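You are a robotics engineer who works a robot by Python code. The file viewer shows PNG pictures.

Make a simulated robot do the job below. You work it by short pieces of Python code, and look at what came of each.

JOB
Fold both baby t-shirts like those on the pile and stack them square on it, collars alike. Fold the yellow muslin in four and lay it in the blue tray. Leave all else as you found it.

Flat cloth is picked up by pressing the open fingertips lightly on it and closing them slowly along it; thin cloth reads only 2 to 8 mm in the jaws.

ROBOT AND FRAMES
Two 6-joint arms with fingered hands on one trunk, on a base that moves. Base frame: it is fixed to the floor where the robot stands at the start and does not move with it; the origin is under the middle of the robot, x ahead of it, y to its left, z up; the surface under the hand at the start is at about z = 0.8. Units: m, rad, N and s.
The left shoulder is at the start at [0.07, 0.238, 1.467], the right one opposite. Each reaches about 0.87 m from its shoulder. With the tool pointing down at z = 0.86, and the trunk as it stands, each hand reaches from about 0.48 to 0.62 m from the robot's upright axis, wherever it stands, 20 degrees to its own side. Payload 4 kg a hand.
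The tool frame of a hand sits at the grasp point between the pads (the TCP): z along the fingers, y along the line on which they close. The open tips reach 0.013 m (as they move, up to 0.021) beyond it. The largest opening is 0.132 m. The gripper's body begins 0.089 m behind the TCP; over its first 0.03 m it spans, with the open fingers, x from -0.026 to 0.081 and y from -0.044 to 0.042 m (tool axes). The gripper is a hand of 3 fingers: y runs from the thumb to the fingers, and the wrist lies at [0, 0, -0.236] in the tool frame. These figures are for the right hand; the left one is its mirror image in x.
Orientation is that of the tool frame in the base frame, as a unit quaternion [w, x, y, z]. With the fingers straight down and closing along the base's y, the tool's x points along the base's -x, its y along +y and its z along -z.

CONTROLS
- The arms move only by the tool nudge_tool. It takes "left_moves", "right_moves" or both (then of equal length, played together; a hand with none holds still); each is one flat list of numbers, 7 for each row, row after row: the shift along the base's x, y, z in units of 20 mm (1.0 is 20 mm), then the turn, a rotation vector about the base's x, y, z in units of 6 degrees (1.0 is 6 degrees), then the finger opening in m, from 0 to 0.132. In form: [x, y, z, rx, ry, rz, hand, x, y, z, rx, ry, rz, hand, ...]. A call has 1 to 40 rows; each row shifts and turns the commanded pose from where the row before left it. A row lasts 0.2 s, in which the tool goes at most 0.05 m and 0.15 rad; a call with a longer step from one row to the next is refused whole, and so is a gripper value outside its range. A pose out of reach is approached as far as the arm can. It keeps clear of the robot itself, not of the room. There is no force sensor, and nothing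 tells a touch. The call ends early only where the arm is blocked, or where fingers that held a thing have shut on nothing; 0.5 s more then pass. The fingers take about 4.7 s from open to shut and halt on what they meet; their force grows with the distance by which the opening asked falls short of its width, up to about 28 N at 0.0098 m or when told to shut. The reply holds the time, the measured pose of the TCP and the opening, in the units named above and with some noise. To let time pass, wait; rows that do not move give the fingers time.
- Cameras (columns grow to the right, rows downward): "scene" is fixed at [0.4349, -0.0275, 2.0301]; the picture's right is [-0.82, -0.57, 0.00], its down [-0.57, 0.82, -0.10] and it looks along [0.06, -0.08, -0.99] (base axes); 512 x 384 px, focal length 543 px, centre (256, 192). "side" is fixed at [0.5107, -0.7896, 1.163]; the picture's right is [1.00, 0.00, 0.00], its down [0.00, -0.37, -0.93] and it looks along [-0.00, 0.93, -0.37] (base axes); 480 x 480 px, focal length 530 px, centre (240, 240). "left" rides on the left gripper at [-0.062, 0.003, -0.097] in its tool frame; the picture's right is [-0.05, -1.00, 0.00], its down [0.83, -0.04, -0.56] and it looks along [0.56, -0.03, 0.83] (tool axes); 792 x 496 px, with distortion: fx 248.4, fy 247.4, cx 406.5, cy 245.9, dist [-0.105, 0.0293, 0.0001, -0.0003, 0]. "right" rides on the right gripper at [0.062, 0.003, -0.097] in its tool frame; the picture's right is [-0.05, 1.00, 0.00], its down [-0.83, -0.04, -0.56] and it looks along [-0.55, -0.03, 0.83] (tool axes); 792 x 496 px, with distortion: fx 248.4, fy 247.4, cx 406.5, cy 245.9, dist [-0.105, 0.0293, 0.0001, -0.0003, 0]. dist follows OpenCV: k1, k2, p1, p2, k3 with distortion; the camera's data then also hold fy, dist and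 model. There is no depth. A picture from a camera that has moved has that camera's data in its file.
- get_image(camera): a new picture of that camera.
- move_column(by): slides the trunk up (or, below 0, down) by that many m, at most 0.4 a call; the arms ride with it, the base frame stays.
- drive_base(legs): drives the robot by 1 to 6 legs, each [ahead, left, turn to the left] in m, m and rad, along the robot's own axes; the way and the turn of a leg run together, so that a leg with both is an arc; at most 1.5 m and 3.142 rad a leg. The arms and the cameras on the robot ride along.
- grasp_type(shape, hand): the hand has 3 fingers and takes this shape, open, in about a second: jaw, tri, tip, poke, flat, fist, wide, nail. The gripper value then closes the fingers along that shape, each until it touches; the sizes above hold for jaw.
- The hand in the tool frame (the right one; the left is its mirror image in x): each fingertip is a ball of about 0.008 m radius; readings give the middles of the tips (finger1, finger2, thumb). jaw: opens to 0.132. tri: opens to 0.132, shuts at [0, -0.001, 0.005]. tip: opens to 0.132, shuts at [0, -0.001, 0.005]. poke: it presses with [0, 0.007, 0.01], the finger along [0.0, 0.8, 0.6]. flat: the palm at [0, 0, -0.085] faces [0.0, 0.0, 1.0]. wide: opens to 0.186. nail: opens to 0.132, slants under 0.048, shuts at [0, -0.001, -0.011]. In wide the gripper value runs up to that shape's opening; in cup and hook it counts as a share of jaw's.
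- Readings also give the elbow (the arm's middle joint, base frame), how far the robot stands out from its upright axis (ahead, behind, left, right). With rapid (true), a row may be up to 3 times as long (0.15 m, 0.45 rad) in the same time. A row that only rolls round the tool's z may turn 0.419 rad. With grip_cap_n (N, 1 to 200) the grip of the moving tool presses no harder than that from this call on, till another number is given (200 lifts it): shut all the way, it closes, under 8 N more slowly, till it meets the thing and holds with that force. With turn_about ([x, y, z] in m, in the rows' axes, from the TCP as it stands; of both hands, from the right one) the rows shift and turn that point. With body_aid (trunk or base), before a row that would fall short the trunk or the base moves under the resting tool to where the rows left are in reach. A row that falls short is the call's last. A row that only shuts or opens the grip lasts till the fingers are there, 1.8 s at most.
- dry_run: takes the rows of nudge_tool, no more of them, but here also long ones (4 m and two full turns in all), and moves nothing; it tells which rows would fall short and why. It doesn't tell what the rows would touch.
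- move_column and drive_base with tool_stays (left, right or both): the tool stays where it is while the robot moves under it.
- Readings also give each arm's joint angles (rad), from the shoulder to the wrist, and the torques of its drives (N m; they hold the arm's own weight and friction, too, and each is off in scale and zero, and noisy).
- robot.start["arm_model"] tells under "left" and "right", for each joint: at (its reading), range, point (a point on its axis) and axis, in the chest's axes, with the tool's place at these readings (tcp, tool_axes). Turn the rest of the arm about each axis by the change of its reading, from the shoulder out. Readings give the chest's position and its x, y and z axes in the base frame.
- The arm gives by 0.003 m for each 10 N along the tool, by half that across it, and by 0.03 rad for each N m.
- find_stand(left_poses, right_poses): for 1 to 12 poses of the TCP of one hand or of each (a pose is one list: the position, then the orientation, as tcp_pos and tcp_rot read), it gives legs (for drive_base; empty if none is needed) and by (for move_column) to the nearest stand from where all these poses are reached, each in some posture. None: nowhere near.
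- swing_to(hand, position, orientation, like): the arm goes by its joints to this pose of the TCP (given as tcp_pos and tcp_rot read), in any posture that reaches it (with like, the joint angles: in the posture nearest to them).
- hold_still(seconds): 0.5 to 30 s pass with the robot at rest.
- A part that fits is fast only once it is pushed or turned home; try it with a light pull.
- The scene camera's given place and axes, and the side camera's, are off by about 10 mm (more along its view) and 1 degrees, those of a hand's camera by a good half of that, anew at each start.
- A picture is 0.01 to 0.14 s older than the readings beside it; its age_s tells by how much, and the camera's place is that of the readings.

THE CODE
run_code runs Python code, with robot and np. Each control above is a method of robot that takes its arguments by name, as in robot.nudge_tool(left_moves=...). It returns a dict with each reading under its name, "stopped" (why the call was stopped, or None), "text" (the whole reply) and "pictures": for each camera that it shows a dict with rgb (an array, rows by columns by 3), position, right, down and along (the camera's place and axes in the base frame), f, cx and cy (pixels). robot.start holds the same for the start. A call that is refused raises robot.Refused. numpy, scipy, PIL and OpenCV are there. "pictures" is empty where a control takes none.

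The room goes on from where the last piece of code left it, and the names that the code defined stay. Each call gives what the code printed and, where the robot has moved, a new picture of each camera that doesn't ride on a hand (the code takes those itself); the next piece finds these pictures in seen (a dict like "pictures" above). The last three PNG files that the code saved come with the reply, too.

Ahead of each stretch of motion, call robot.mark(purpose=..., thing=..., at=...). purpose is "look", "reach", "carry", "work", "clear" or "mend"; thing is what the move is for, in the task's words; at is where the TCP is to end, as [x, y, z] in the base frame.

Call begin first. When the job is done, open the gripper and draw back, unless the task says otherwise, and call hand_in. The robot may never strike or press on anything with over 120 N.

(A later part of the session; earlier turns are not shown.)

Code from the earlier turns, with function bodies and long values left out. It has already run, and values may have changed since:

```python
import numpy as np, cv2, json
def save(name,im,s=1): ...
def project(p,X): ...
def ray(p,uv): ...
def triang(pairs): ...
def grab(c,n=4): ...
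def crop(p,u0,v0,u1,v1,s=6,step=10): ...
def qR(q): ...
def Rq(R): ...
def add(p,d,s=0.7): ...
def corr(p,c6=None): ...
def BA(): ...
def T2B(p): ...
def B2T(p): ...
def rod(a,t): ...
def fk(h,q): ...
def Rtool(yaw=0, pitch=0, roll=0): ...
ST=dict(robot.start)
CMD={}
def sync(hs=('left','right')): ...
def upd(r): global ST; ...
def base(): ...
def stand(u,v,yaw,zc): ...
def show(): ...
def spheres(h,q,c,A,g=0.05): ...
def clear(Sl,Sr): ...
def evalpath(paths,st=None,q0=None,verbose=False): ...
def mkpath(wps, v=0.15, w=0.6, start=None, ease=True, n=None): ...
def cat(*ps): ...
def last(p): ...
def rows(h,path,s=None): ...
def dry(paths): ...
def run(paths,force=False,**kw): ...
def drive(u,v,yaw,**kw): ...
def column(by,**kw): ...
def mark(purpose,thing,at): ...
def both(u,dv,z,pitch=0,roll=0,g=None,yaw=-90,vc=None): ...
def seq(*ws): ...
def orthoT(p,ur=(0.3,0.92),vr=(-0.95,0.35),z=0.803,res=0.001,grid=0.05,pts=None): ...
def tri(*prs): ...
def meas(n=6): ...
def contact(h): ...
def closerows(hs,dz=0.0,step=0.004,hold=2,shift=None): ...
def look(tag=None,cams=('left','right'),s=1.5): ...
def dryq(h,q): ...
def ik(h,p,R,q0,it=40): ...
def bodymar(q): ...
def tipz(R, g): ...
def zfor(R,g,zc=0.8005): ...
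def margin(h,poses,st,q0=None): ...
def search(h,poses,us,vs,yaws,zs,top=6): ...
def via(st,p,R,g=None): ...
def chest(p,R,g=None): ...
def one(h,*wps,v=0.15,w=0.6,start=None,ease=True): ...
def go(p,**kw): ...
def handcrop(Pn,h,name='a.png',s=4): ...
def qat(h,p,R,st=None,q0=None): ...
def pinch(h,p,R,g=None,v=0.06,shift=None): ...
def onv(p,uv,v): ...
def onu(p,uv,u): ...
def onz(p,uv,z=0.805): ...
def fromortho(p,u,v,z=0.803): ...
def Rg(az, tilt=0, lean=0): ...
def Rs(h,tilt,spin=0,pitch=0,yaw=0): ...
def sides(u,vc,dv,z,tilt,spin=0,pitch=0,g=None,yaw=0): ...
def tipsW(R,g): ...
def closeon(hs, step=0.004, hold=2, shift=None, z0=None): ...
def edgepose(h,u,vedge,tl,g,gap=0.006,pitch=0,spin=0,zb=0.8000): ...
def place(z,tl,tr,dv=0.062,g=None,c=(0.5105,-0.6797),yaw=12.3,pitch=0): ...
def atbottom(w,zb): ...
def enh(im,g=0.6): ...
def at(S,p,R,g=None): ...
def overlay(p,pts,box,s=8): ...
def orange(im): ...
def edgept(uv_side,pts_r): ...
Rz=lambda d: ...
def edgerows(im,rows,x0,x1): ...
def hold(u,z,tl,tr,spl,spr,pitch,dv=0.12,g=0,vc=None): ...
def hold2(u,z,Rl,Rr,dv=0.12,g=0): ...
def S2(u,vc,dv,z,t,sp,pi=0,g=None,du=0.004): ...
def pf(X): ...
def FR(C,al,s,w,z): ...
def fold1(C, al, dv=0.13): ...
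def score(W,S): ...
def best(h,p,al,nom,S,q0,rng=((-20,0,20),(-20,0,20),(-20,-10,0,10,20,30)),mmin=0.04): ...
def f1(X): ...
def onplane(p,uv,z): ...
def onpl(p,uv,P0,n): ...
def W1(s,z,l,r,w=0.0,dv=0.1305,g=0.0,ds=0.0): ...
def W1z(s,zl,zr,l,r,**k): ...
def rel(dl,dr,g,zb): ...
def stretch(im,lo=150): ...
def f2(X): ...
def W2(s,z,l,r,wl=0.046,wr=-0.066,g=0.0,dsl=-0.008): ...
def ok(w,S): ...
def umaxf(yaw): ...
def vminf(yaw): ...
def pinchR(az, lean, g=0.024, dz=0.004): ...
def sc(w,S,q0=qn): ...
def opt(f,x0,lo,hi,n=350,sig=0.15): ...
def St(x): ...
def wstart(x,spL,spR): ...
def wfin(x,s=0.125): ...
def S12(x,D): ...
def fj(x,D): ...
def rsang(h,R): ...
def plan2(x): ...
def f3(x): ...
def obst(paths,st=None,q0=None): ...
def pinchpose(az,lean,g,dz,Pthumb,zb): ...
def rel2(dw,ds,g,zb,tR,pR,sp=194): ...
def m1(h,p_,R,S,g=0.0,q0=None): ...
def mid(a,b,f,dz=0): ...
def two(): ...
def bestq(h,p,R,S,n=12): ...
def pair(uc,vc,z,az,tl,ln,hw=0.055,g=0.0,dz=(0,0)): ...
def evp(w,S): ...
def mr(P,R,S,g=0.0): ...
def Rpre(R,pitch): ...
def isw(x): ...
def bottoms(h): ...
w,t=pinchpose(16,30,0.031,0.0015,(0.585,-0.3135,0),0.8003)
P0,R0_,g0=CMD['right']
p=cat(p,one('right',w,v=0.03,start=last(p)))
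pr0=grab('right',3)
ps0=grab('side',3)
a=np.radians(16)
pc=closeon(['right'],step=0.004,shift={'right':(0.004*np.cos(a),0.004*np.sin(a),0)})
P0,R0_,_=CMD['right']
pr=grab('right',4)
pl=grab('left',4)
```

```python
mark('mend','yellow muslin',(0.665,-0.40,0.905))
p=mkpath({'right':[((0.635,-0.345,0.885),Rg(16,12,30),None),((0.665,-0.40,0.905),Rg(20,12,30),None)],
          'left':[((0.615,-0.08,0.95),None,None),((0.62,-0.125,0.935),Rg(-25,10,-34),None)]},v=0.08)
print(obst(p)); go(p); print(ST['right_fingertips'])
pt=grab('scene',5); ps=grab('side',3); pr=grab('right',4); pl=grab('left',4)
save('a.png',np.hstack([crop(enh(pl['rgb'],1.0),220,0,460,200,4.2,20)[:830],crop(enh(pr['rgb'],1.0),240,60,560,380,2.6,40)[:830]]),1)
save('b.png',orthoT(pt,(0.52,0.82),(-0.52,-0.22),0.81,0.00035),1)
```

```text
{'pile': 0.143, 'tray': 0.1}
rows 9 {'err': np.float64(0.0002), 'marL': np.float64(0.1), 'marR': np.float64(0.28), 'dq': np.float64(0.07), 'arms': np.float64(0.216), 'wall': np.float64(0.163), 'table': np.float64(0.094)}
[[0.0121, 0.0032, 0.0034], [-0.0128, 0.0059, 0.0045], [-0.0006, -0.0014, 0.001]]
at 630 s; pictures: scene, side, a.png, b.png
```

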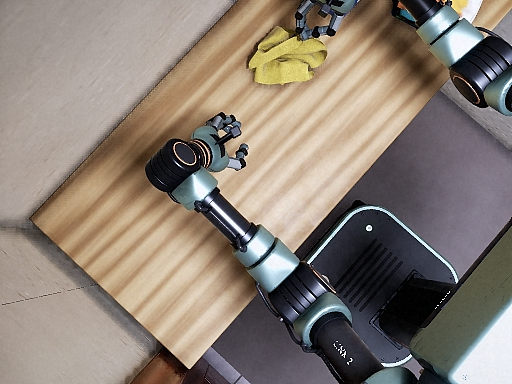

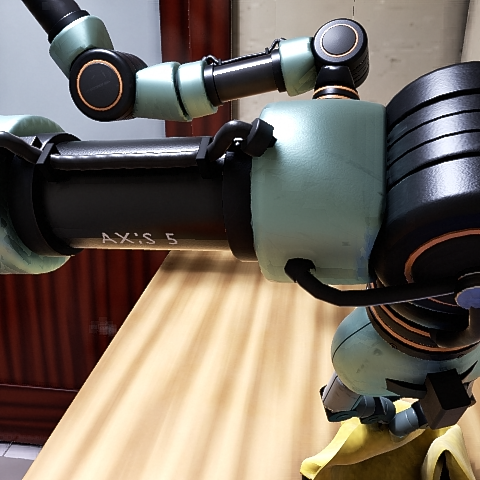

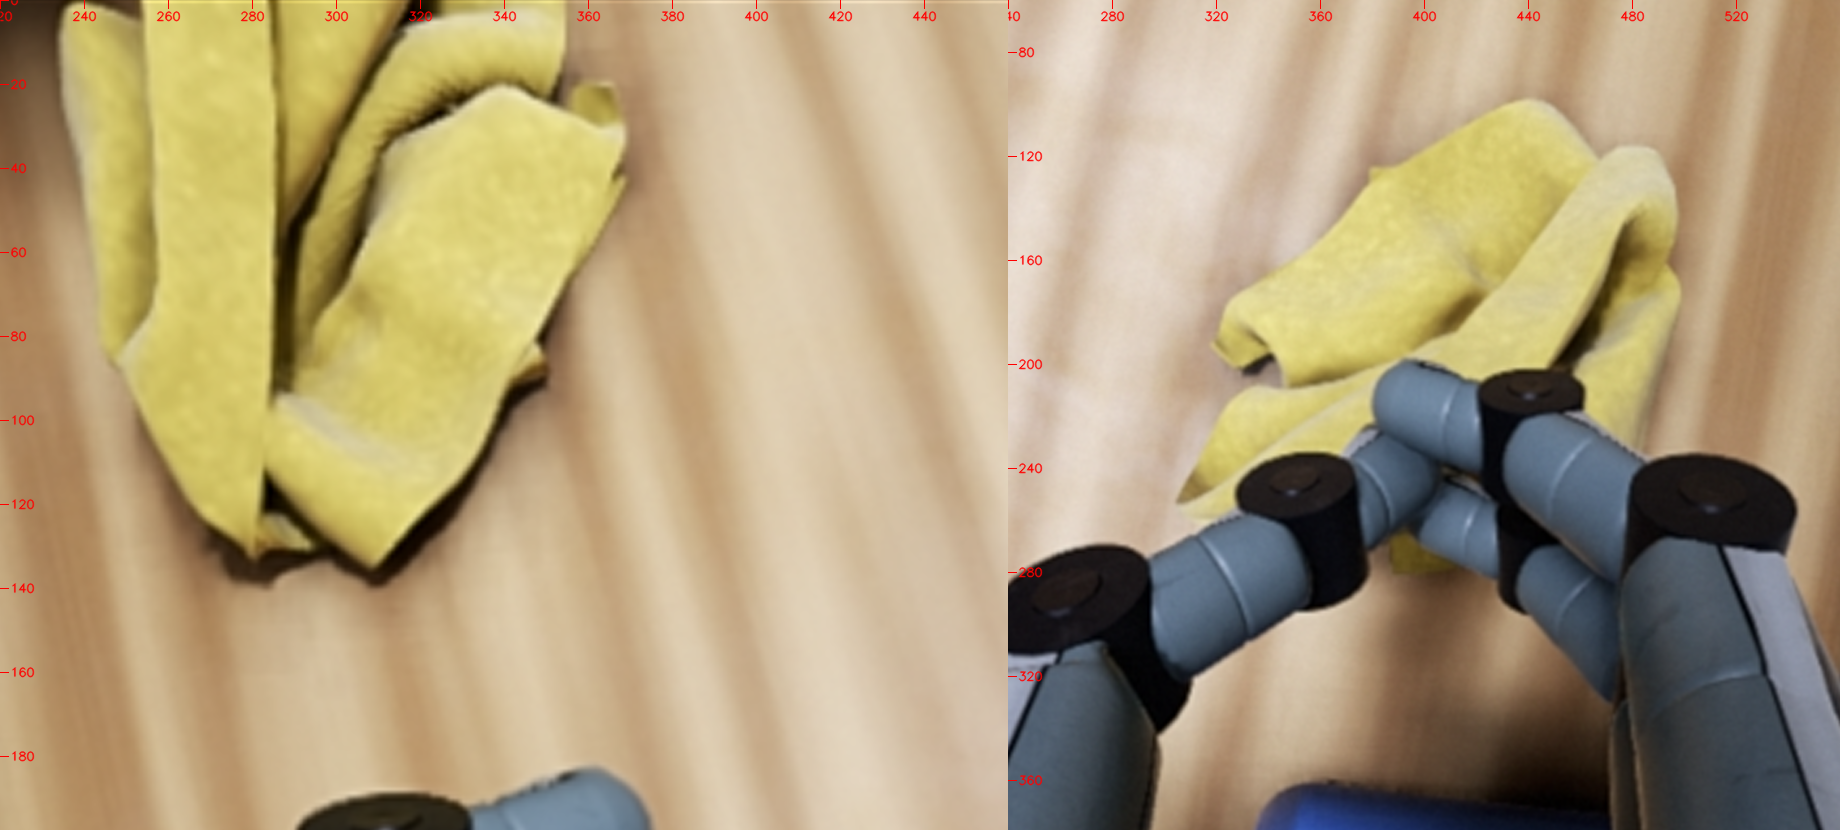

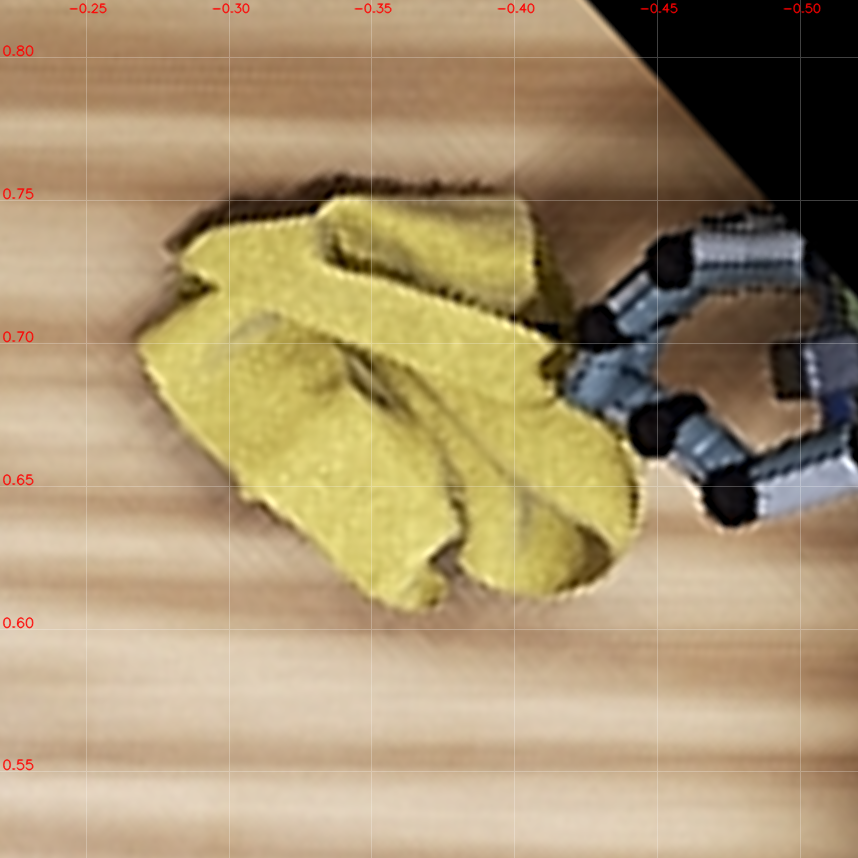

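```python
pr=grab('right',10); pl=grab('left',10)
save('a.png',np.hstack([crop(enh(pl['rgb'],1.2),310,0,385,70,12,10)[:830],crop(enh(pr['rgb'],1.2),300,140,390,230,9.3,10)[:830]]),1)
print(tri((pl,(365.5,19.5)),(pr,(328,201))),tri((pl,(369,42)),(pr,(318,193))),tri((pl,(348,84)),(pr,(380,125))))
```

```text
(array([ 0.6105, -0.3774,  0.8074]), array([0.004, 0.004])) (array([ 0.606 , -0.3689,  0.7901]), array([0.0047, 0.0047])) (array([ 0.6447, -0.3063,  0.8127]), array([0.0002, 0.0002]))
at 630 s; pictures: a.png
```

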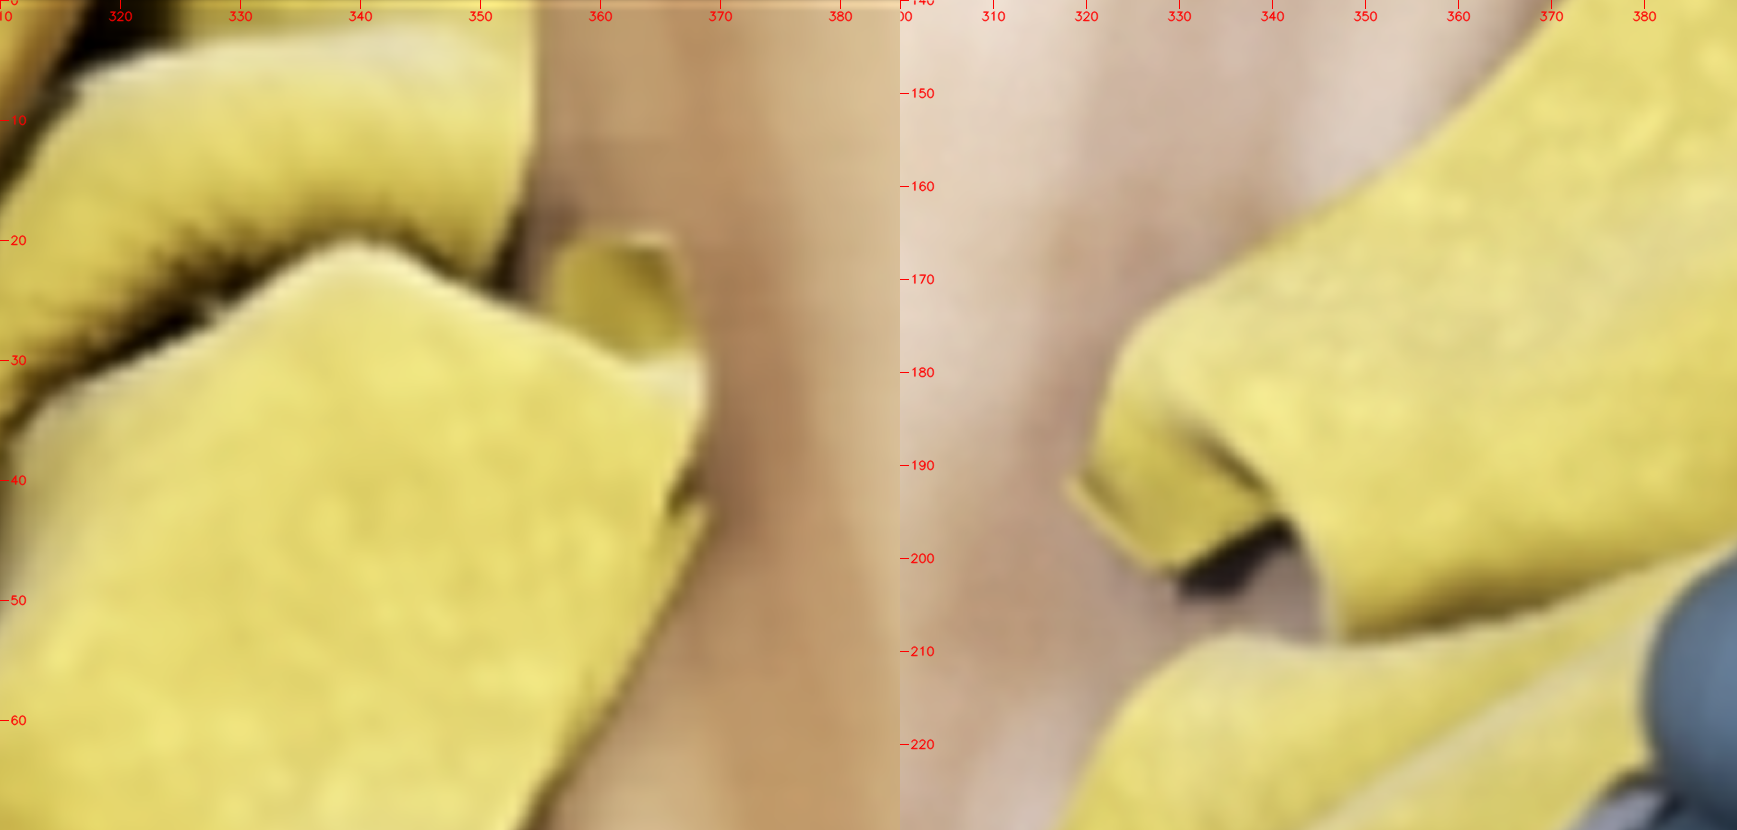

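```python
qc={h:np.array(ST[h+'_joint angles']) for h in('left','right')}
def evq(w,S):
    r,q=evalpath({h:[w[h]] for h in w},S,qc); o=obst({h:[w[h]] for h in w},S,q)
    return dict(L=round(float(min(r['marL'],q['left'][3]-0.35)),2),R=round(float(min(r['marR'],q['right'][3]-0.35)),2),err=float(r['err']),arms=float(r['arms']),**o)
for az,ln in ((25,-30),(10,-32),(25,-38)):
    wB,t=pinchpose(az,ln,0.023,0.005,(0.599,-0.376,0),0.8003)
    for S in (stand(0.06,-0.37,0,1.34),stand(0.06,-0.41,0,1.34),stand(0.07,-0.37,-8,1.34)):
        print(az,ln,t,np.round(S[0][:2],2),[evq({'left':wB,'right':(np.array(P),Rg(25,18,32),0.0)},S) for P in ((0.665,-0.40,0.905),(0.715,-0.435,0.88))])
```

```text
25 -30 20.0 [ 0.06 -0.37] [{'L': -0.33, 'R': 0.11, 'err': 0.0228, 'arms': 0.044, 'pile': 0.131, 'tray': 0.1}, {'L': -0.33, 'R': 0.15, 'err': 0.0228, 'arms': 0.096, 'pile': 0.135, 'tray': 0.057}]
25 -30 20.0 [ 0.06 -0.41] [{'L': -0.27, 'R': 0.04, 'err': 0.0, 'arms': 0.036, 'pile': 0.133, 'tray': 0.1}, {'L': -0.27, 'R': 0.08, 'err': 0.0, 'arms': 0.085, 'pile': 0.135, 'tray': 0.057}]
25 -30 20.0 [ 0.07 -0.37] [{'L': -0.28, 'R': -0.01, 'err': 0.0, 'arms': 0.036, 'pile': 0.137, 'tray': 0.1}, {'L': -0.28, 'R': 0.11, 'err': 0.0142, 'arms': 0.078, 'pile': 0.122, 'tray': 0.055}]
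10 -32 21.0 [ 0.06 -0.37] [{'L': -0.24, 'R': 0.11, 'err': 0.0001, 'arms': 0.044, 'pile': 0.131, 'tray': 0.1}, {'L': -0.24, 'R': 0.15, 'err': 0.0001, 'arms': 0.087, 'pile': 0.135, 'tray': 0.057}]
10 -32 21.0 [ 0.06 -0.41] [{'L': -0.15, 'R': 0.04, 'err': 0.0, 'arms': 0.044, 'pile': 0.133, 'tray': 0.1}, {'L': -0.15, 'R': 0.08, 'err': 0.0, 'arms': 0.087, 'pile': 0.135, 'tray': 0.057}]
10 -32 21.0 [ 0.07 -0.37] [{'L': -0.16, 'R': -0.01, 'err': 0.0, 'arms': 0.044, 'pile': 0.137, 'tray': 0.1}, {'L': -0.16, 'R': 0.11, 'err': 0.0142, 'arms': 0.083, 'pile': 0.122, 'tray': 0.055}]
25 -38 25.0 [ 0.06 -0.37] [{'L': -0.36, 'R': 0.11, 'err': 0.0081, 'arms': 0.057, 'pile': 0.131, 'tray': 0.1}, {'L': -0.36, 'R': 0.15, 'err': 0.0081, 'arms': 0.103, 'pile': 0.135, 'tray': 0.057}]
25 -38 25.0 [ 0.06 -0.41] [{'L': -0.27, 'R': 0.04, 'err': 0.0002, 'arms': 0.054, 'pile': 0.133, 'tray': 0.1}, {'L': -0.27, 'R': 0.08, 'err': 0.0002, 'arms': 0.097, 'pile': 0.135, 'tray': 0.057}]
25 -38 25.0 [ 0.07 -0.37] [{'L': -0.28, 'R': -0.01, 'err': 0.0, 'arms': 0.054, 'pile': 0.137, 'tray': 0.1}, {'L': -0.28, 'R': 0.11, 'err': 0.0142, 'arms': 0.094, 'pile': 0.122, 'tray': 0.055}]
at 630 s; pictures: none, as the robot has not moved
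```

```python
for az,ln in ((-10,-30),(-20,-30),(-10,-36)):
    wB,t=pinchpose(az,ln,0.023,0.004,(0.597,-0.360,0),0.8003)
    for S in (stand(0.05,-0.37,0,1.34),stand(0.03,-0.40,0,1.34),stand(0.03,-0.40,0,1.31)):
        print(az,ln,t,np.round(S[0],2),[evq({'left':wB,'right':(np.array(P),Rg(25,tl,32),0.0)},S) for P,tl in (((0.665,-0.40,0.905),15),((0.695,-0.425,0.895),24))])
```

```text
-10 -30 18.5 [ 0.05 -0.37  1.34] [{'L': -0.07, 'R': 0.14, 'err': 0.0001, 'arms': 0.046, 'pile': 0.142, 'tray': 0.1}, {'L': -0.07, 'R': 0.2, 'err': 0.0001, 'arms': 0.074, 'pile': 0.122, 'tray': 0.073}]
-10 -30 18.5 [ 0.03 -0.4   1.34] [{'L': 0.03, 'R': 0.13, 'err': 0.0, 'arms': 0.046, 'pile': 0.142, 'tray': 0.1}, {'L': 0.03, 'R': 0.18, 'err': 0.0, 'arms': 0.074, 'pile': 0.122, 'tray': 0.073}]
-10 -30 18.5 [ 0.03 -0.4   1.31] [{'L': 0.01, 'R': 0.12, 'err': 0.0, 'arms': 0.046, 'pile': 0.14, 'tray': 0.1}, {'L': 0.01, 'R': 0.17, 'err': 0.0, 'arms': 0.074, 'pile': 0.121, 'tray': 0.073}]
-20 -30 18.5 [ 0.05 -0.37  1.34] [{'L': -0.02, 'R': 0.14, 'err': 0.0001, 'arms': 0.041, 'pile': 0.142, 'tray': 0.1}, {'L': -0.02, 'R': 0.2, 'err': 0.0001, 'arms': 0.068, 'pile': 0.122, 'tray': 0.073}]
-20 -30 18.5 [ 0.03 -0.4   1.34] [{'L': 0.08, 'R': 0.13, 'err': 0.0, 'arms': 0.041, 'pile': 0.142, 'tray': 0.1}, {'L': 0.08, 'R': 0.18, 'err': 0.0, 'arms': 0.068, 'pile': 0.122, 'tray': 0.073}]
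-20 -30 18.5 [ 0.03 -0.4   1.31] [{'L': 0.06, 'R': 0.12, 'err': 0.0, 'arms': 0.041, 'pile': 0.14, 'tray': 0.1}, {'L': 0.06, 'R': 0.17, 'err': 0.0, 'arms': 0.068, 'pile': 0.121, 'tray': 0.073}]
-10 -36 21.5 [ 0.05 -0.37  1.34] [{'L': -0.03, 'R': 0.14, 'err': 0.0001, 'arms': 0.052, 'pile': 0.142, 'tray': 0.1}, {'L': -0.03, 'R': 0.2, 'err': 0.0001, 'arms': 0.078, 'pile': 0.122, 'tray': 0.073}]
-10 -36 21.5 [ 0.03 -0.4   1.34] [{'L': 0.06, 'R': 0.13, 'err': 0.0001, 'arms': 0.052, 'pile': 0.142, 'tray': 0.1}, {'L': 0.06, 'R': 0.18, 'err': 0.0001, 'arms': 0.078, 'pile': 0.122, 'tray': 0.073}]
-10 -36 21.5 [ 0.03 -0.4   1.31] [{'L': 0.05, 'R': 0.12, 'err': 0.0, 'arms': 0.052, 'pile': 0.14, 'tray': 0.1}, {'L': 0.05, 'R': 0.17, 'err': 0.0, 'arms': 0.078, 'pile': 0.121, 'tray': 0.073}]
at 630 s; pictures: none, as the robot has not moved
```

```python
S2=stand(0.03,-0.40,0,1.34); c,A=base()
def ride(S,w): return (S[0]+S[1]@A.T@(w[0]-c),S[1]@A.T@w[1],w[2])
print(evq({'left':ride(S2,CMD['left']),'right':tuple(CMD['right'])},S2), np.round(ride(S2,CMD['left'])[0],3))
for P in ((0.585,-0.335,0.88),(0.585,-0.33,0.90)):
    wl_=(np.array(P),Rg(-20,15,-30),0.023); print(evq({'left':wl_,'right':tuple(CMD['right'])},S2))
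```

```text
{'L': 0.1, 'R': 0.11, 'err': 0.0001, 'arms': 0.034, 'pile': 0.144, 'tray': 0.1} [ 0.592 -0.358  0.937]
{'L': 0.07, 'R': 0.11, 'err': 0.0001, 'arms': 0.058, 'pile': 0.144, 'tray': 0.1}
{'L': 0.08, 'R': 0.11, 'err': 0.0001, 'arms': 0.06, 'pile': 0.144, 'tray': 0.1}
at 630 s; pictures: none, as the robot has not moved
```

```python
mark('mend','yellow muslin',(0.615,-0.365,0.817))
drive(0.03,-0.40,0,tool_stays='right'); show()
pl=grab('left',6); pr=grab('right',6)
save('a.png',np.hstack([crop(enh(pl['rgb'],1.0),220,100,480,360,3.3,20)[:850],crop(enh(pr['rgb'],1.0),240,60,560,380,2.66,40)[:850]]),1)
```

```text
t 635.3 chest [ 0.034 -0.402  1.34 ] yaw 0.2 travel [-0.786, 0.154] out [0.69, 0.25, 0.3, 0.3]
left [ 0.5904 -0.3577  0.935 ] err [0. 0. 0.] rot err 0.000 w 0.0279 tips [[-0.0122, 0.0228, 0.0045], [0.0121, 0.0227, 0.0062], [0.0002, -0.0238, 0.0042]] 
   q [0.553, -0.133, 0.0, 1.25, 0.518, -1.812, -0.188] tau [13.62, -2.51, -0.25, 4.68, 0.68, -0.08, 0.1]
right [ 0.6656 -0.4007  0.9049] err [0. 0. 0.] rot err 0.000 w 0.0 tips [[0.0121, 0.0032, 0.0034], [-0.0128, 0.0059, 0.0045], [-0.0006, -0.0014, 0.001]] 
   q [0.787, -0.199, 0.0, 0.768, 0.41, -1.456, -0.182] tau [16.08, -3.68, -0.25, 6.45, 0.48, 0.04, 0.09]
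at 635 s; pictures: scene, side, a.png
```

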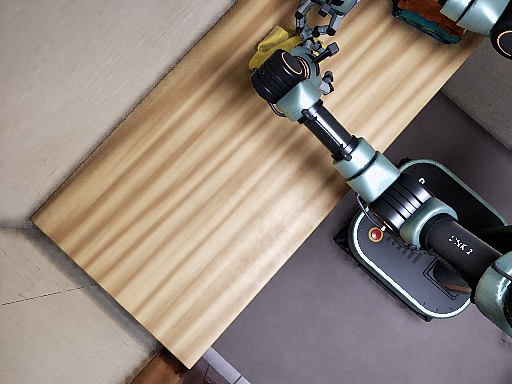

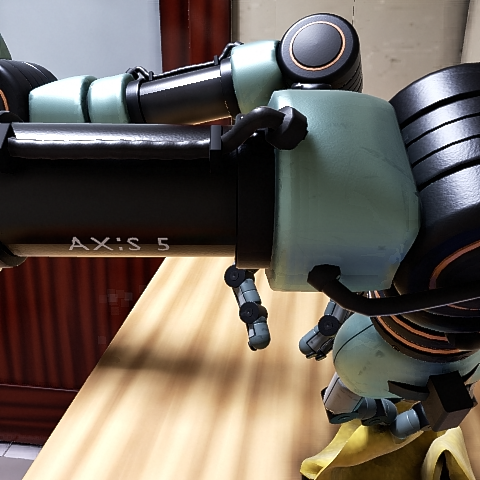

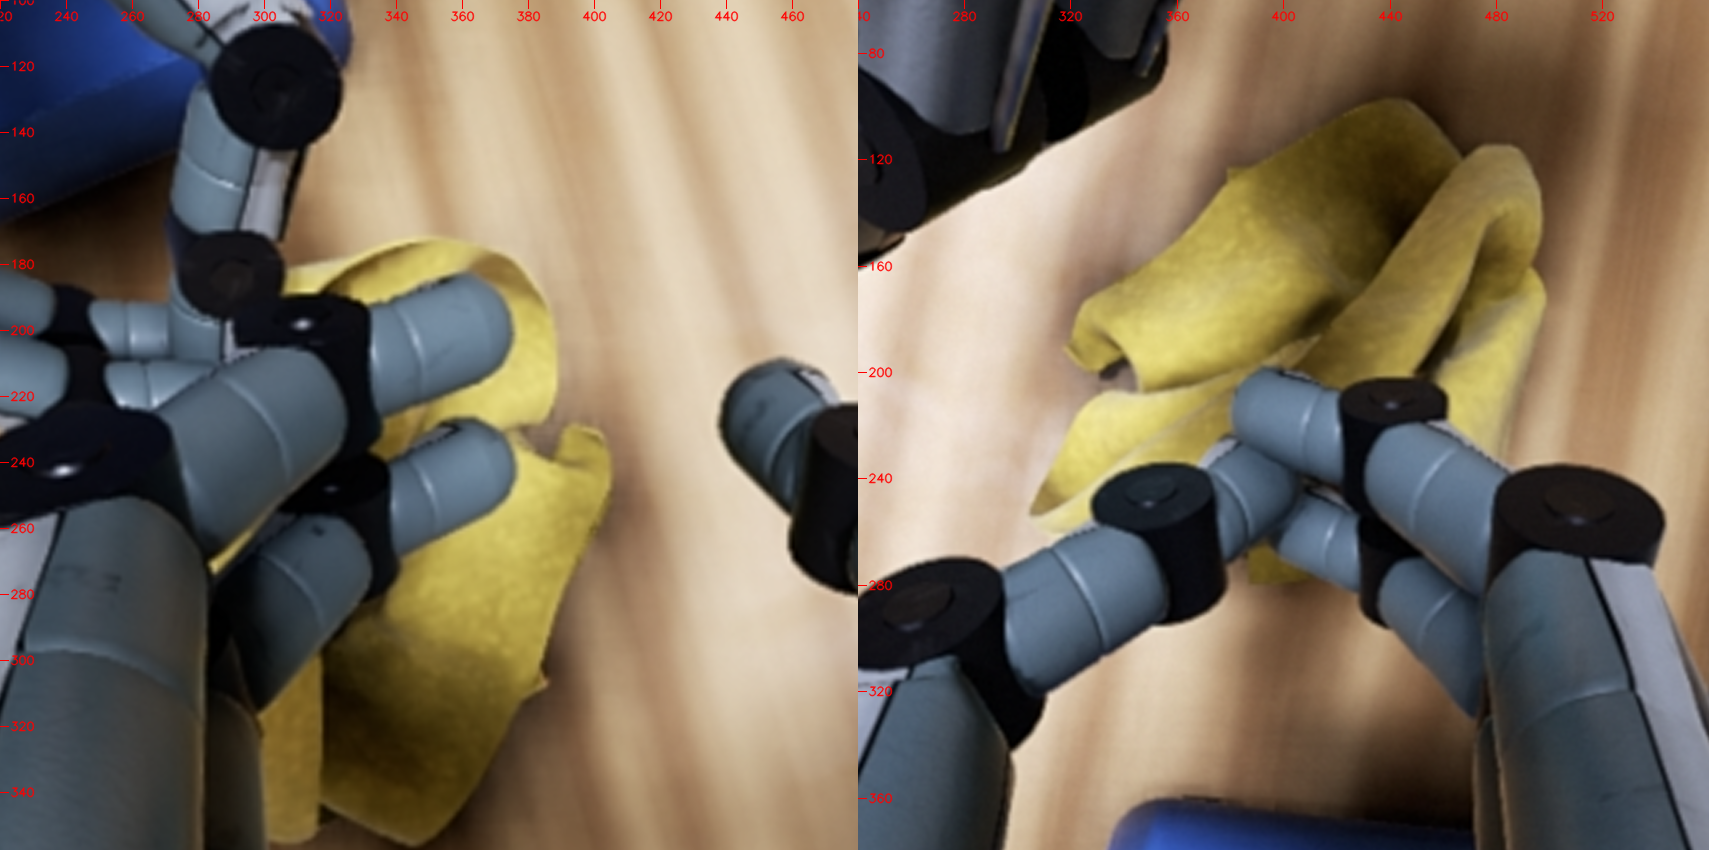

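```python
plA=pl
wB,t=pinchpose(-15,-30,0.023,0.004,(0.597,-0.360,0),0.8003)
p=one('left',(wB[0]+[-0.02,0.003,0.035],wB[1],0.023),v=0.1); go(p)
pl=grab('left',8); pr=grab('right',4)
save('a.png',np.hstack([crop(enh(pl['rgb'],0.9),320,170,450,300,6.6,10)[:850],crop(enh(plA['rgb'],0.9),350,205,430,285,10.7,10)[:850]]),1)
```

```text
rows 6 {'err': np.float64(0.0002), 'marL': np.float64(0.01), 'marR': np.float64(1.0), 'dq': np.float64(0.08), 'arms': np.float64(0.033), 'wall': np.float64(0.165), 'table': np.float64(0.09)}
at 638 s; pictures: scene, side, a.png
```

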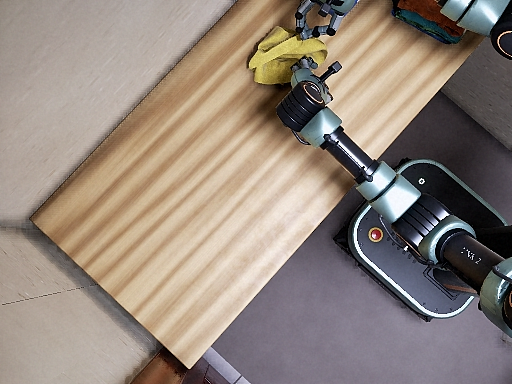

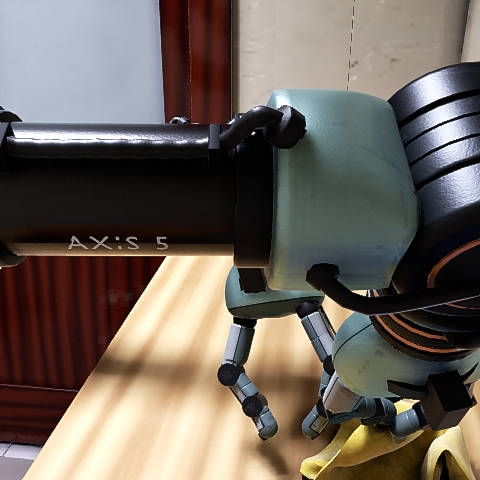

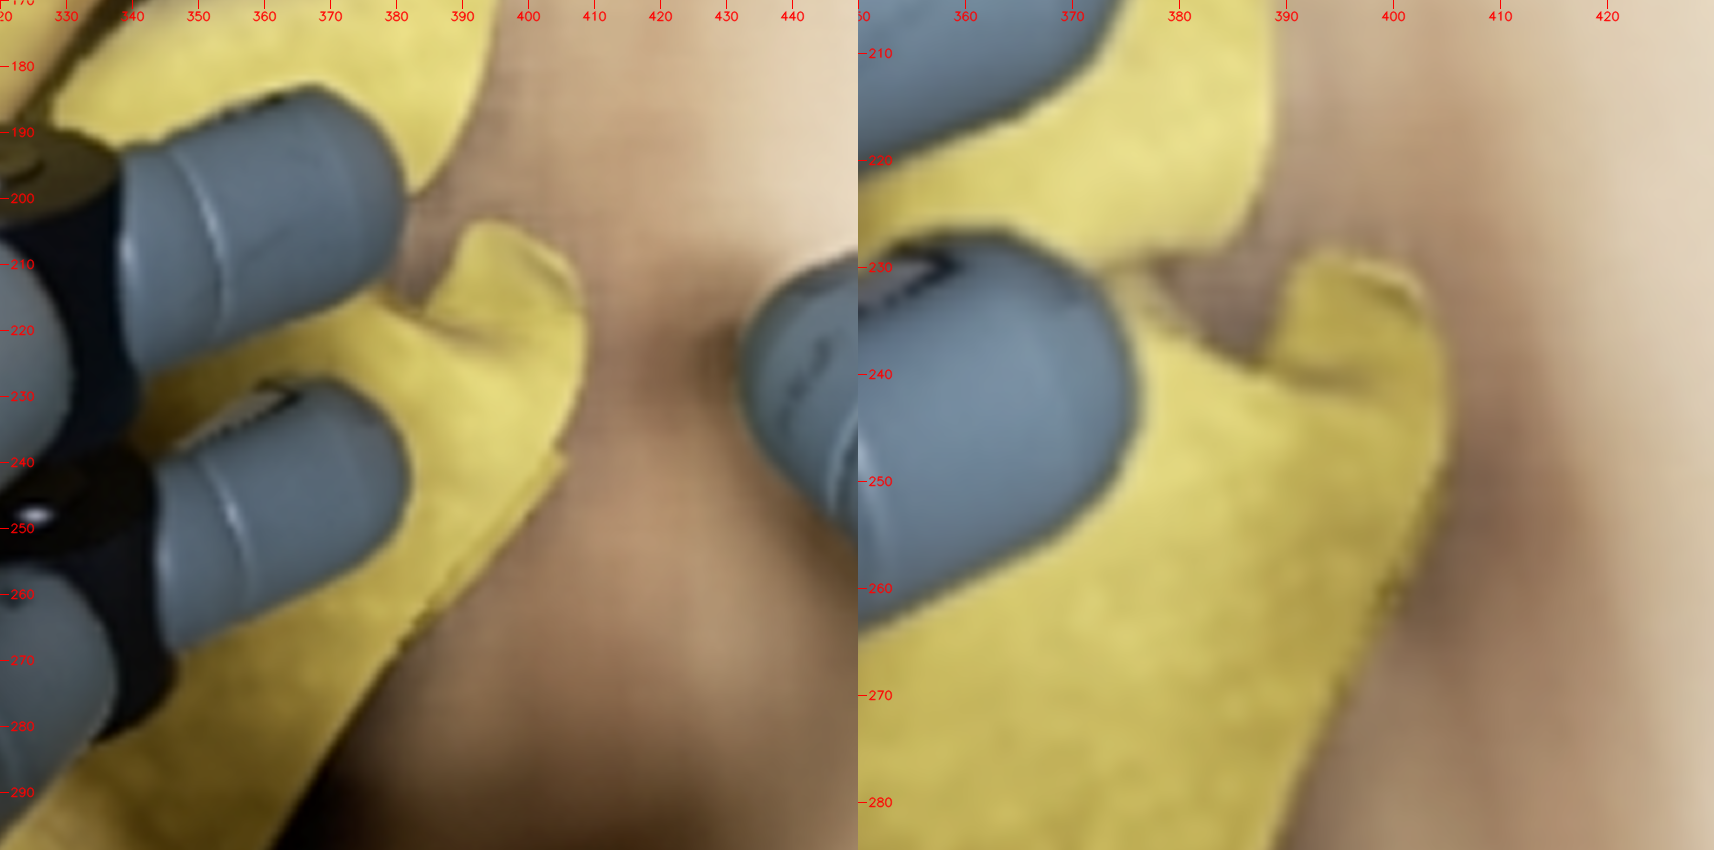

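```python
prA=grab('right',4)
print('tip',tri((pl,(392,203.5)),(plA,(391.5,228.5))),tri((pl,(392,203.5)),(plA,(391.5,228.5)),(prA,(330,201))))
print('tip2',tri((pl,(406,210)),(plA,(402,230.5))))
print('notch',tri((pl,(384,218)),(plA,(387,240))))
for z in (0.804,0.810,0.816): print(z,'peek',np.round(onz(pl,(405.5,240),z),4),'tip',np.round(onz(pl,(392,203.5),z),4),'tip2',np.round(onz(pl,(406,210),z),4),'side',np.round(onz(pl,(408.5,222),z),4),'notch',np.round(onz(pl,(384,218),z),4))
ps=grab('side',6)
save('a.png',np.hstack([orthoT(pl,(0.58,0.68),(-0.41,-0.31),0.81,0.000125,0.01),crop(enh(ps['rgb'],0.9),285,420,365,480,13.4,10)[:800]]),1)
```

```text
tip (array([ 0.6153, -0.3777,  0.8137]), array([0.0007, 0.0007])) (array([ 0.6166, -0.3782,  0.809 ]), array([0.0005, 0.0011, 0.0006]))
tip2 (array([ 0.6059, -0.3726,  0.8159]), array([0.0007, 0.0007]))
notch (array([ 0.6241, -0.3694,  0.8057]), array([0.0004, 0.0004]))
0.804 peek [ 0.6104 -0.3535  0.804 ] tip [ 0.6184 -0.3786  0.804 ] tip2 [ 0.609  -0.3734  0.804 ] side [ 0.6077 -0.3653  0.804 ] notch [ 0.6247 -0.3693  0.804 ]
0.81 peek [ 0.6088 -0.3535  0.81  ] tip [ 0.6166 -0.3777  0.81  ] tip2 [ 0.6074 -0.3727  0.81  ] side [ 0.6062 -0.3649  0.81  ] notch [ 0.6225 -0.3686  0.81  ]
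0.816 peek [ 0.6072 -0.3534  0.816 ] tip [ 0.6147 -0.3767  0.816 ] tip2 [ 0.6059 -0.3719  0.816 ] side [ 0.6047 -0.3644  0.816 ] notch [ 0.6204 -0.368   0.816 ]
Traceback (most recent call last):
  File "code278", line 7, in <module>
    save('a.png',np.hstack([orthoT(pl,(0.58,0.68),(-0.41,-0.31),0.81,0.000125,0.01),crop(enh(ps['rgb'],0.9),285,420,365,480,13.4,10)[:800]]),1)
                 ~~~~~~~~~^^^^^^^^^^^^^^^^^^^^^^^^^^^^^^^^^^^^^^^^^^^^^^^^^^^^^^^^^^^^^^^^^^^^^^^^^^^^^^^^^^^^^^^^^^^^^^^^^^^^^^^^^^^^^^^^^^
ValueError: all the input array dimensions except for the concatenation axis must match exactly, but along dimension 0, the array at index 0 has size 801 and the array at index 1 has size 800
at 638 s; pictures: none, as the robot has not moved
```

```python
wB,t=pinchpose(-14,-30,0.022,0.005,(0.594,-0.366,0),0.8028)
print(t,np.round(wB[0]+tipsW(wB[1],wB[2])-[0,0,0.008],4))
p=one('left',(wB[0]+[-0.002,0,0.012],wB[1],0.022),v=0.08)
p=cat(p,one('left',wB,v=0.03,start=last(p))); go(p); print(bottoms('left')); pl0=grab('left',3)
pc=closeon(['left'],step=0.004)
go({'left':pc['left'][:3]}); print(bottoms('left'),ST['left_gripper_width']); pl=grab('left',3)
save('a.png',np.hstack([crop(enh(pl0['rgb'],0.8),330,160,480,300,6,10),crop(enh(pl['rgb'],0.8),330,160,480,300,6,10)]),1)
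```

```text
20.5 [[ 0.6338 -0.3587  0.8078]
 [ 0.6288 -0.3788  0.8198]
 [ 0.594  -0.366   0.8028]]
rows 7 {'err': np.float64(0.0001), 'marL': np.float64(0.01), 'marR': np.float64(1.0), 'dq': np.float64(0.06), 'arms': np.float64(0.036), 'wall': np.float64(0.165), 'table': np.float64(0.057)}
[[ 0.6274 -0.3799  0.821 ]
 [ 0.6329 -0.3593  0.8092]
 [ 0.5931 -0.3667  0.8036]]
rows 3 {'err': np.float64(0.0002), 'marL': np.float64(0.02), 'marR': np.float64(1.0), 'dq': np.float64(0.0), 'arms': np.float64(0.042), 'wall': np.float64(0.166), 'table': np.float64(0.055)}
[[ 0.6169 -0.3776  0.8165]
 [ 0.6211 -0.358   0.8042]
 [ 0.6052 -0.3663  0.8059]] 0.0067
at 641 s; pictures: scene, side, a.png
```

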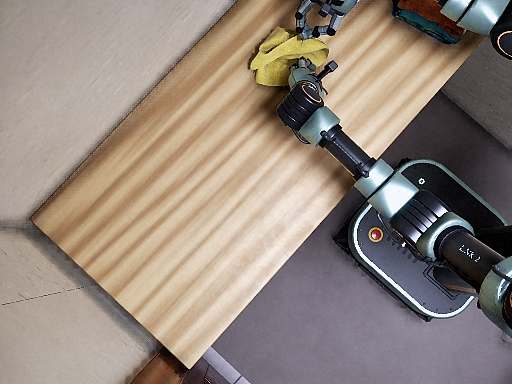

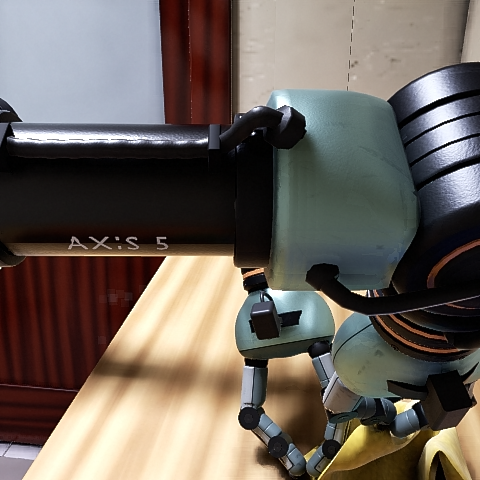

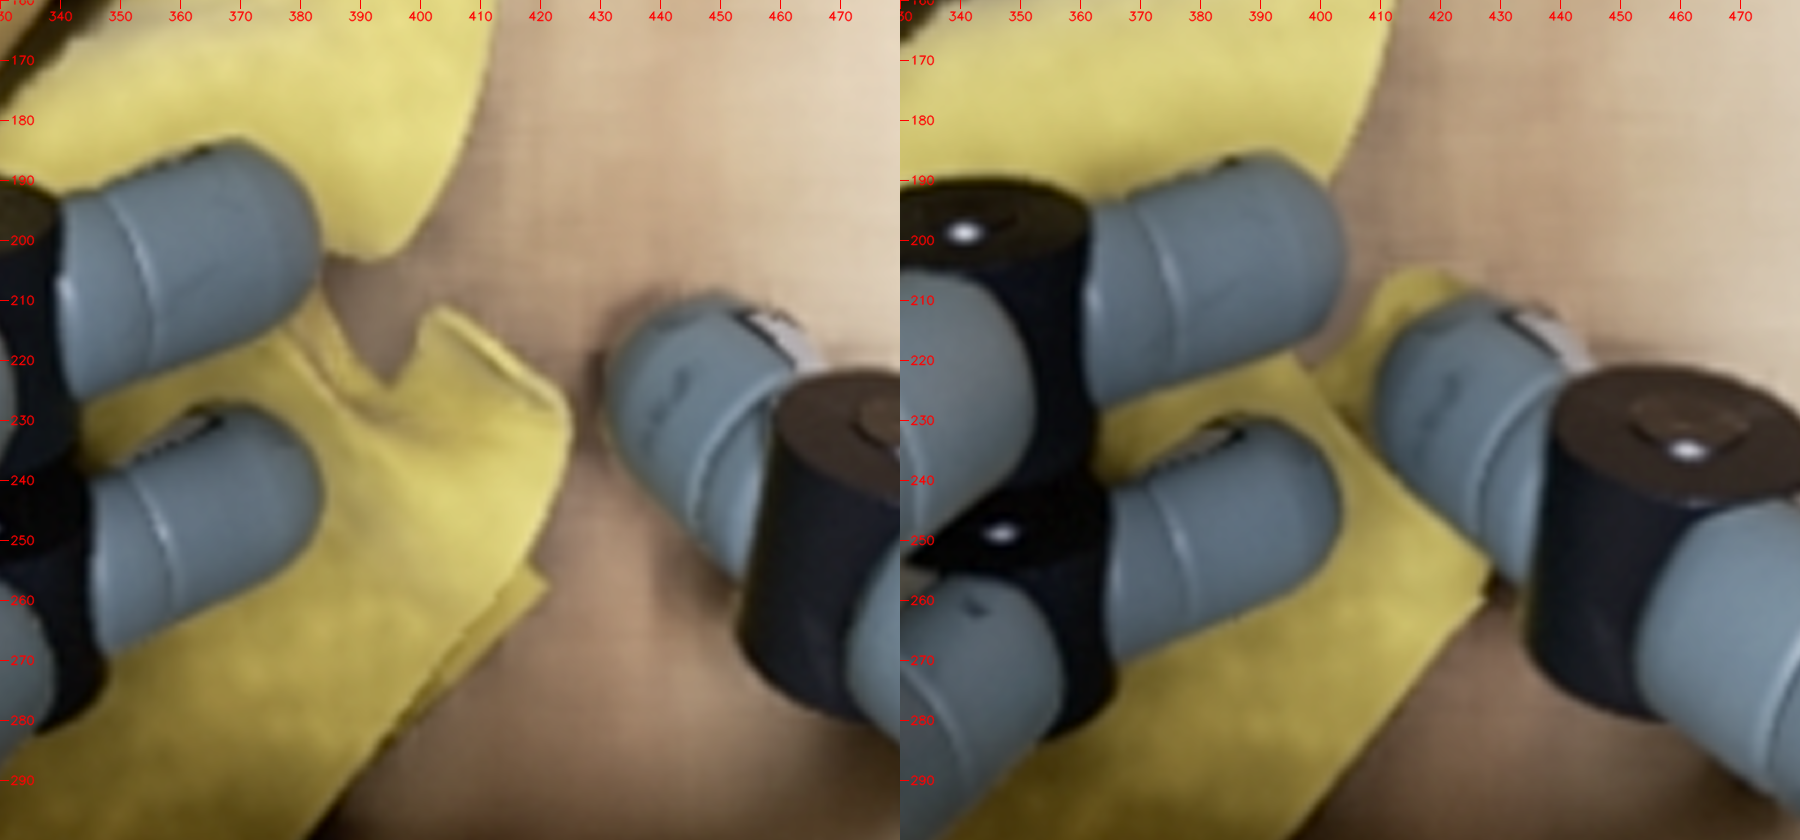

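```python
go({'left':pc['left'][3:]}); print(bottoms('left'),ST['left_gripper_width'])
P0,R0_,_=CMD['left']
go(one('left',(P0+[-0.004,0.006,0.025],None,0.0),((0.60,-0.325,0.875),Rg(-20,15,-30),0.0),v=0.06)); print(ST['left_gripper_width'],ST['left_fingertips'])
pr=grab('right',4); pl=grab('left',4)
save('a.png',np.hstack([crop(enh(pl['rgb'],0.9),220,80,520,380,2.85,20)[:850],crop(enh(pr['rgb'],0.9),200,20,540,360,2.5,40)[:850]]),1)
```

```text
rows 5 {'err': np.float64(0.0001), 'marL': np.float64(0.02), 'marR': np.float64(1.0), 'dq': np.float64(0.0), 'arms': np.float64(0.044), 'wall': np.float64(0.166), 'table': np.float64(0.055)}
[[ 0.6114 -0.3775  0.8151]
 [ 0.6179 -0.3577  0.8028]
 [ 0.611  -0.3653  0.8095]] 0.0
rows 8 {'err': np.float64(0.0002), 'marL': np.float64(0.01), 'marR': np.float64(1.0), 'dq': np.float64(0.06), 'arms': np.float64(0.041), 'wall': np.float64(0.166), 'table': np.float64(0.061)}
0.0 [[-0.0112, 0.0034, 0.0041], [0.012, 0.0026, 0.0039], [0.0002, -0.0035, 0.0013]]
at 645 s; pictures: scene, side, a.png
```

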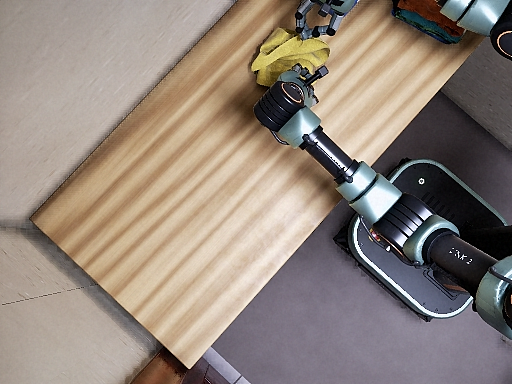

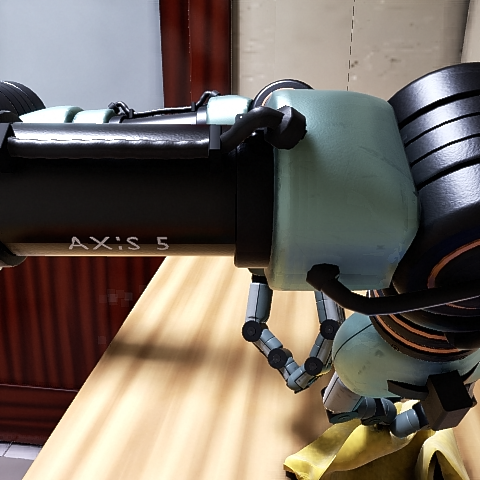

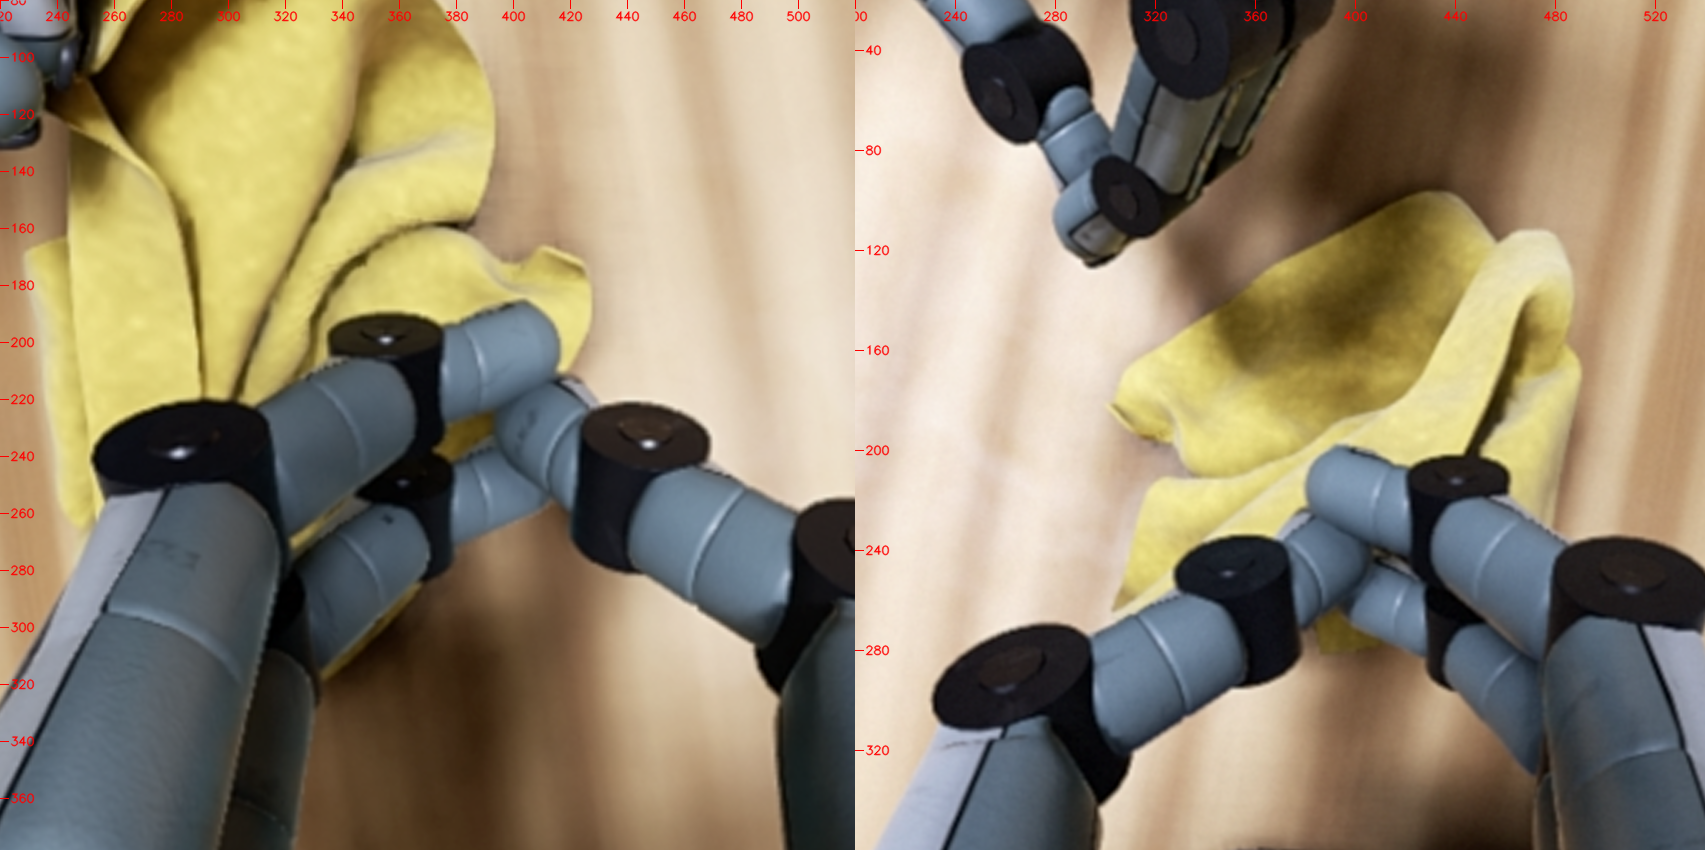

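```python
pl=grab('left',6); pr=grab('right',6)
print(tri((pl,(410,166)),(pr,(309,189))),tri((pl,(424,172)),(pr,(302,181))))
a_=orthoT(pl,(0.57,0.68),(-0.42,-0.31),0.808,0.000135,0.01)[:810]; b_=orthoT(pr,(0.57,0.68),(-0.42,-0.31),0.808,0.000135,0.01)[:810]
save('a.png',np.hstack([a_,b_]),1)
qc={h:np.array(ST[h+'_joint angles']) for h in('left','right')}
for az,ln in ((0,-30),(0,-20),(-10,-20),(-10,-12),(10,-25)):
    wB,t=pinchpose(az,ln,0.036,0.002,(0.585,-0.366,0),0.8003)
    p=one('left',(wB[0]+[0,0,0.02],wB[1],0.036),wB,(wB[0]+[0.005,0,0],Rg(az,t+6,ln),0.0))
    print(az,ln,t,evq({'left':wB,'right':tuple(CMD['right'])},base()),dry(p)[:150].split('\n')[0])
```

```text
(array([ 0.6014, -0.3731,  0.8198]), array([0.0002, 0.0002])) (array([ 0.5933, -0.3677,  0.8158]), array([0.0007, 0.0007]))
0 -30 11.5 {'L': 0.01, 'R': 0.11, 'err': 0.0002, 'arms': 0.043, 'pile': 0.144, 'tray': 0.099} every row is in reach
0 -20 8.5 {'L': -0.04, 'R': 0.11, 'err': 0.0002, 'arms': 0.023, 'pile': 0.144, 'tray': 0.099} left hand would fall short: row 5, 6, 7, 8 (row 5: the arm would meet the robot's body; short by 0.005 m and 0.035 rad; the last pose is in reach with
-10 -20 8.5 {'L': -0.01, 'R': 0.11, 'err': 0.0002, 'arms': 0.026, 'pile': 0.144, 'tray': 0.099} every row is in reach
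-10 -12 6.5 {'L': -0.06, 'R': 0.11, 'err': 0.0002, 'arms': 0.013, 'pile': 0.144, 'tray': 0.099} left hand would fall short: row 5, 6, 7, 8 (row 5: the arm would meet the robot's body; short by 0.01 m and 0.052 rad; the last pose is in reach with 
10 -25 10.0 {'L': -0.06, 'R': 0.11, 'err': 0.0002, 'arms': 0.032, 'pile': 0.144, 'tray': 0.099} left hand would fall short: row 5, 6, 7, 8 (row 5: the arm would meet the robot's body; short by 0.006 m and 0.052 rad; the last pose is in reach with
at 645 s; pictures: scene, side, a.png
```

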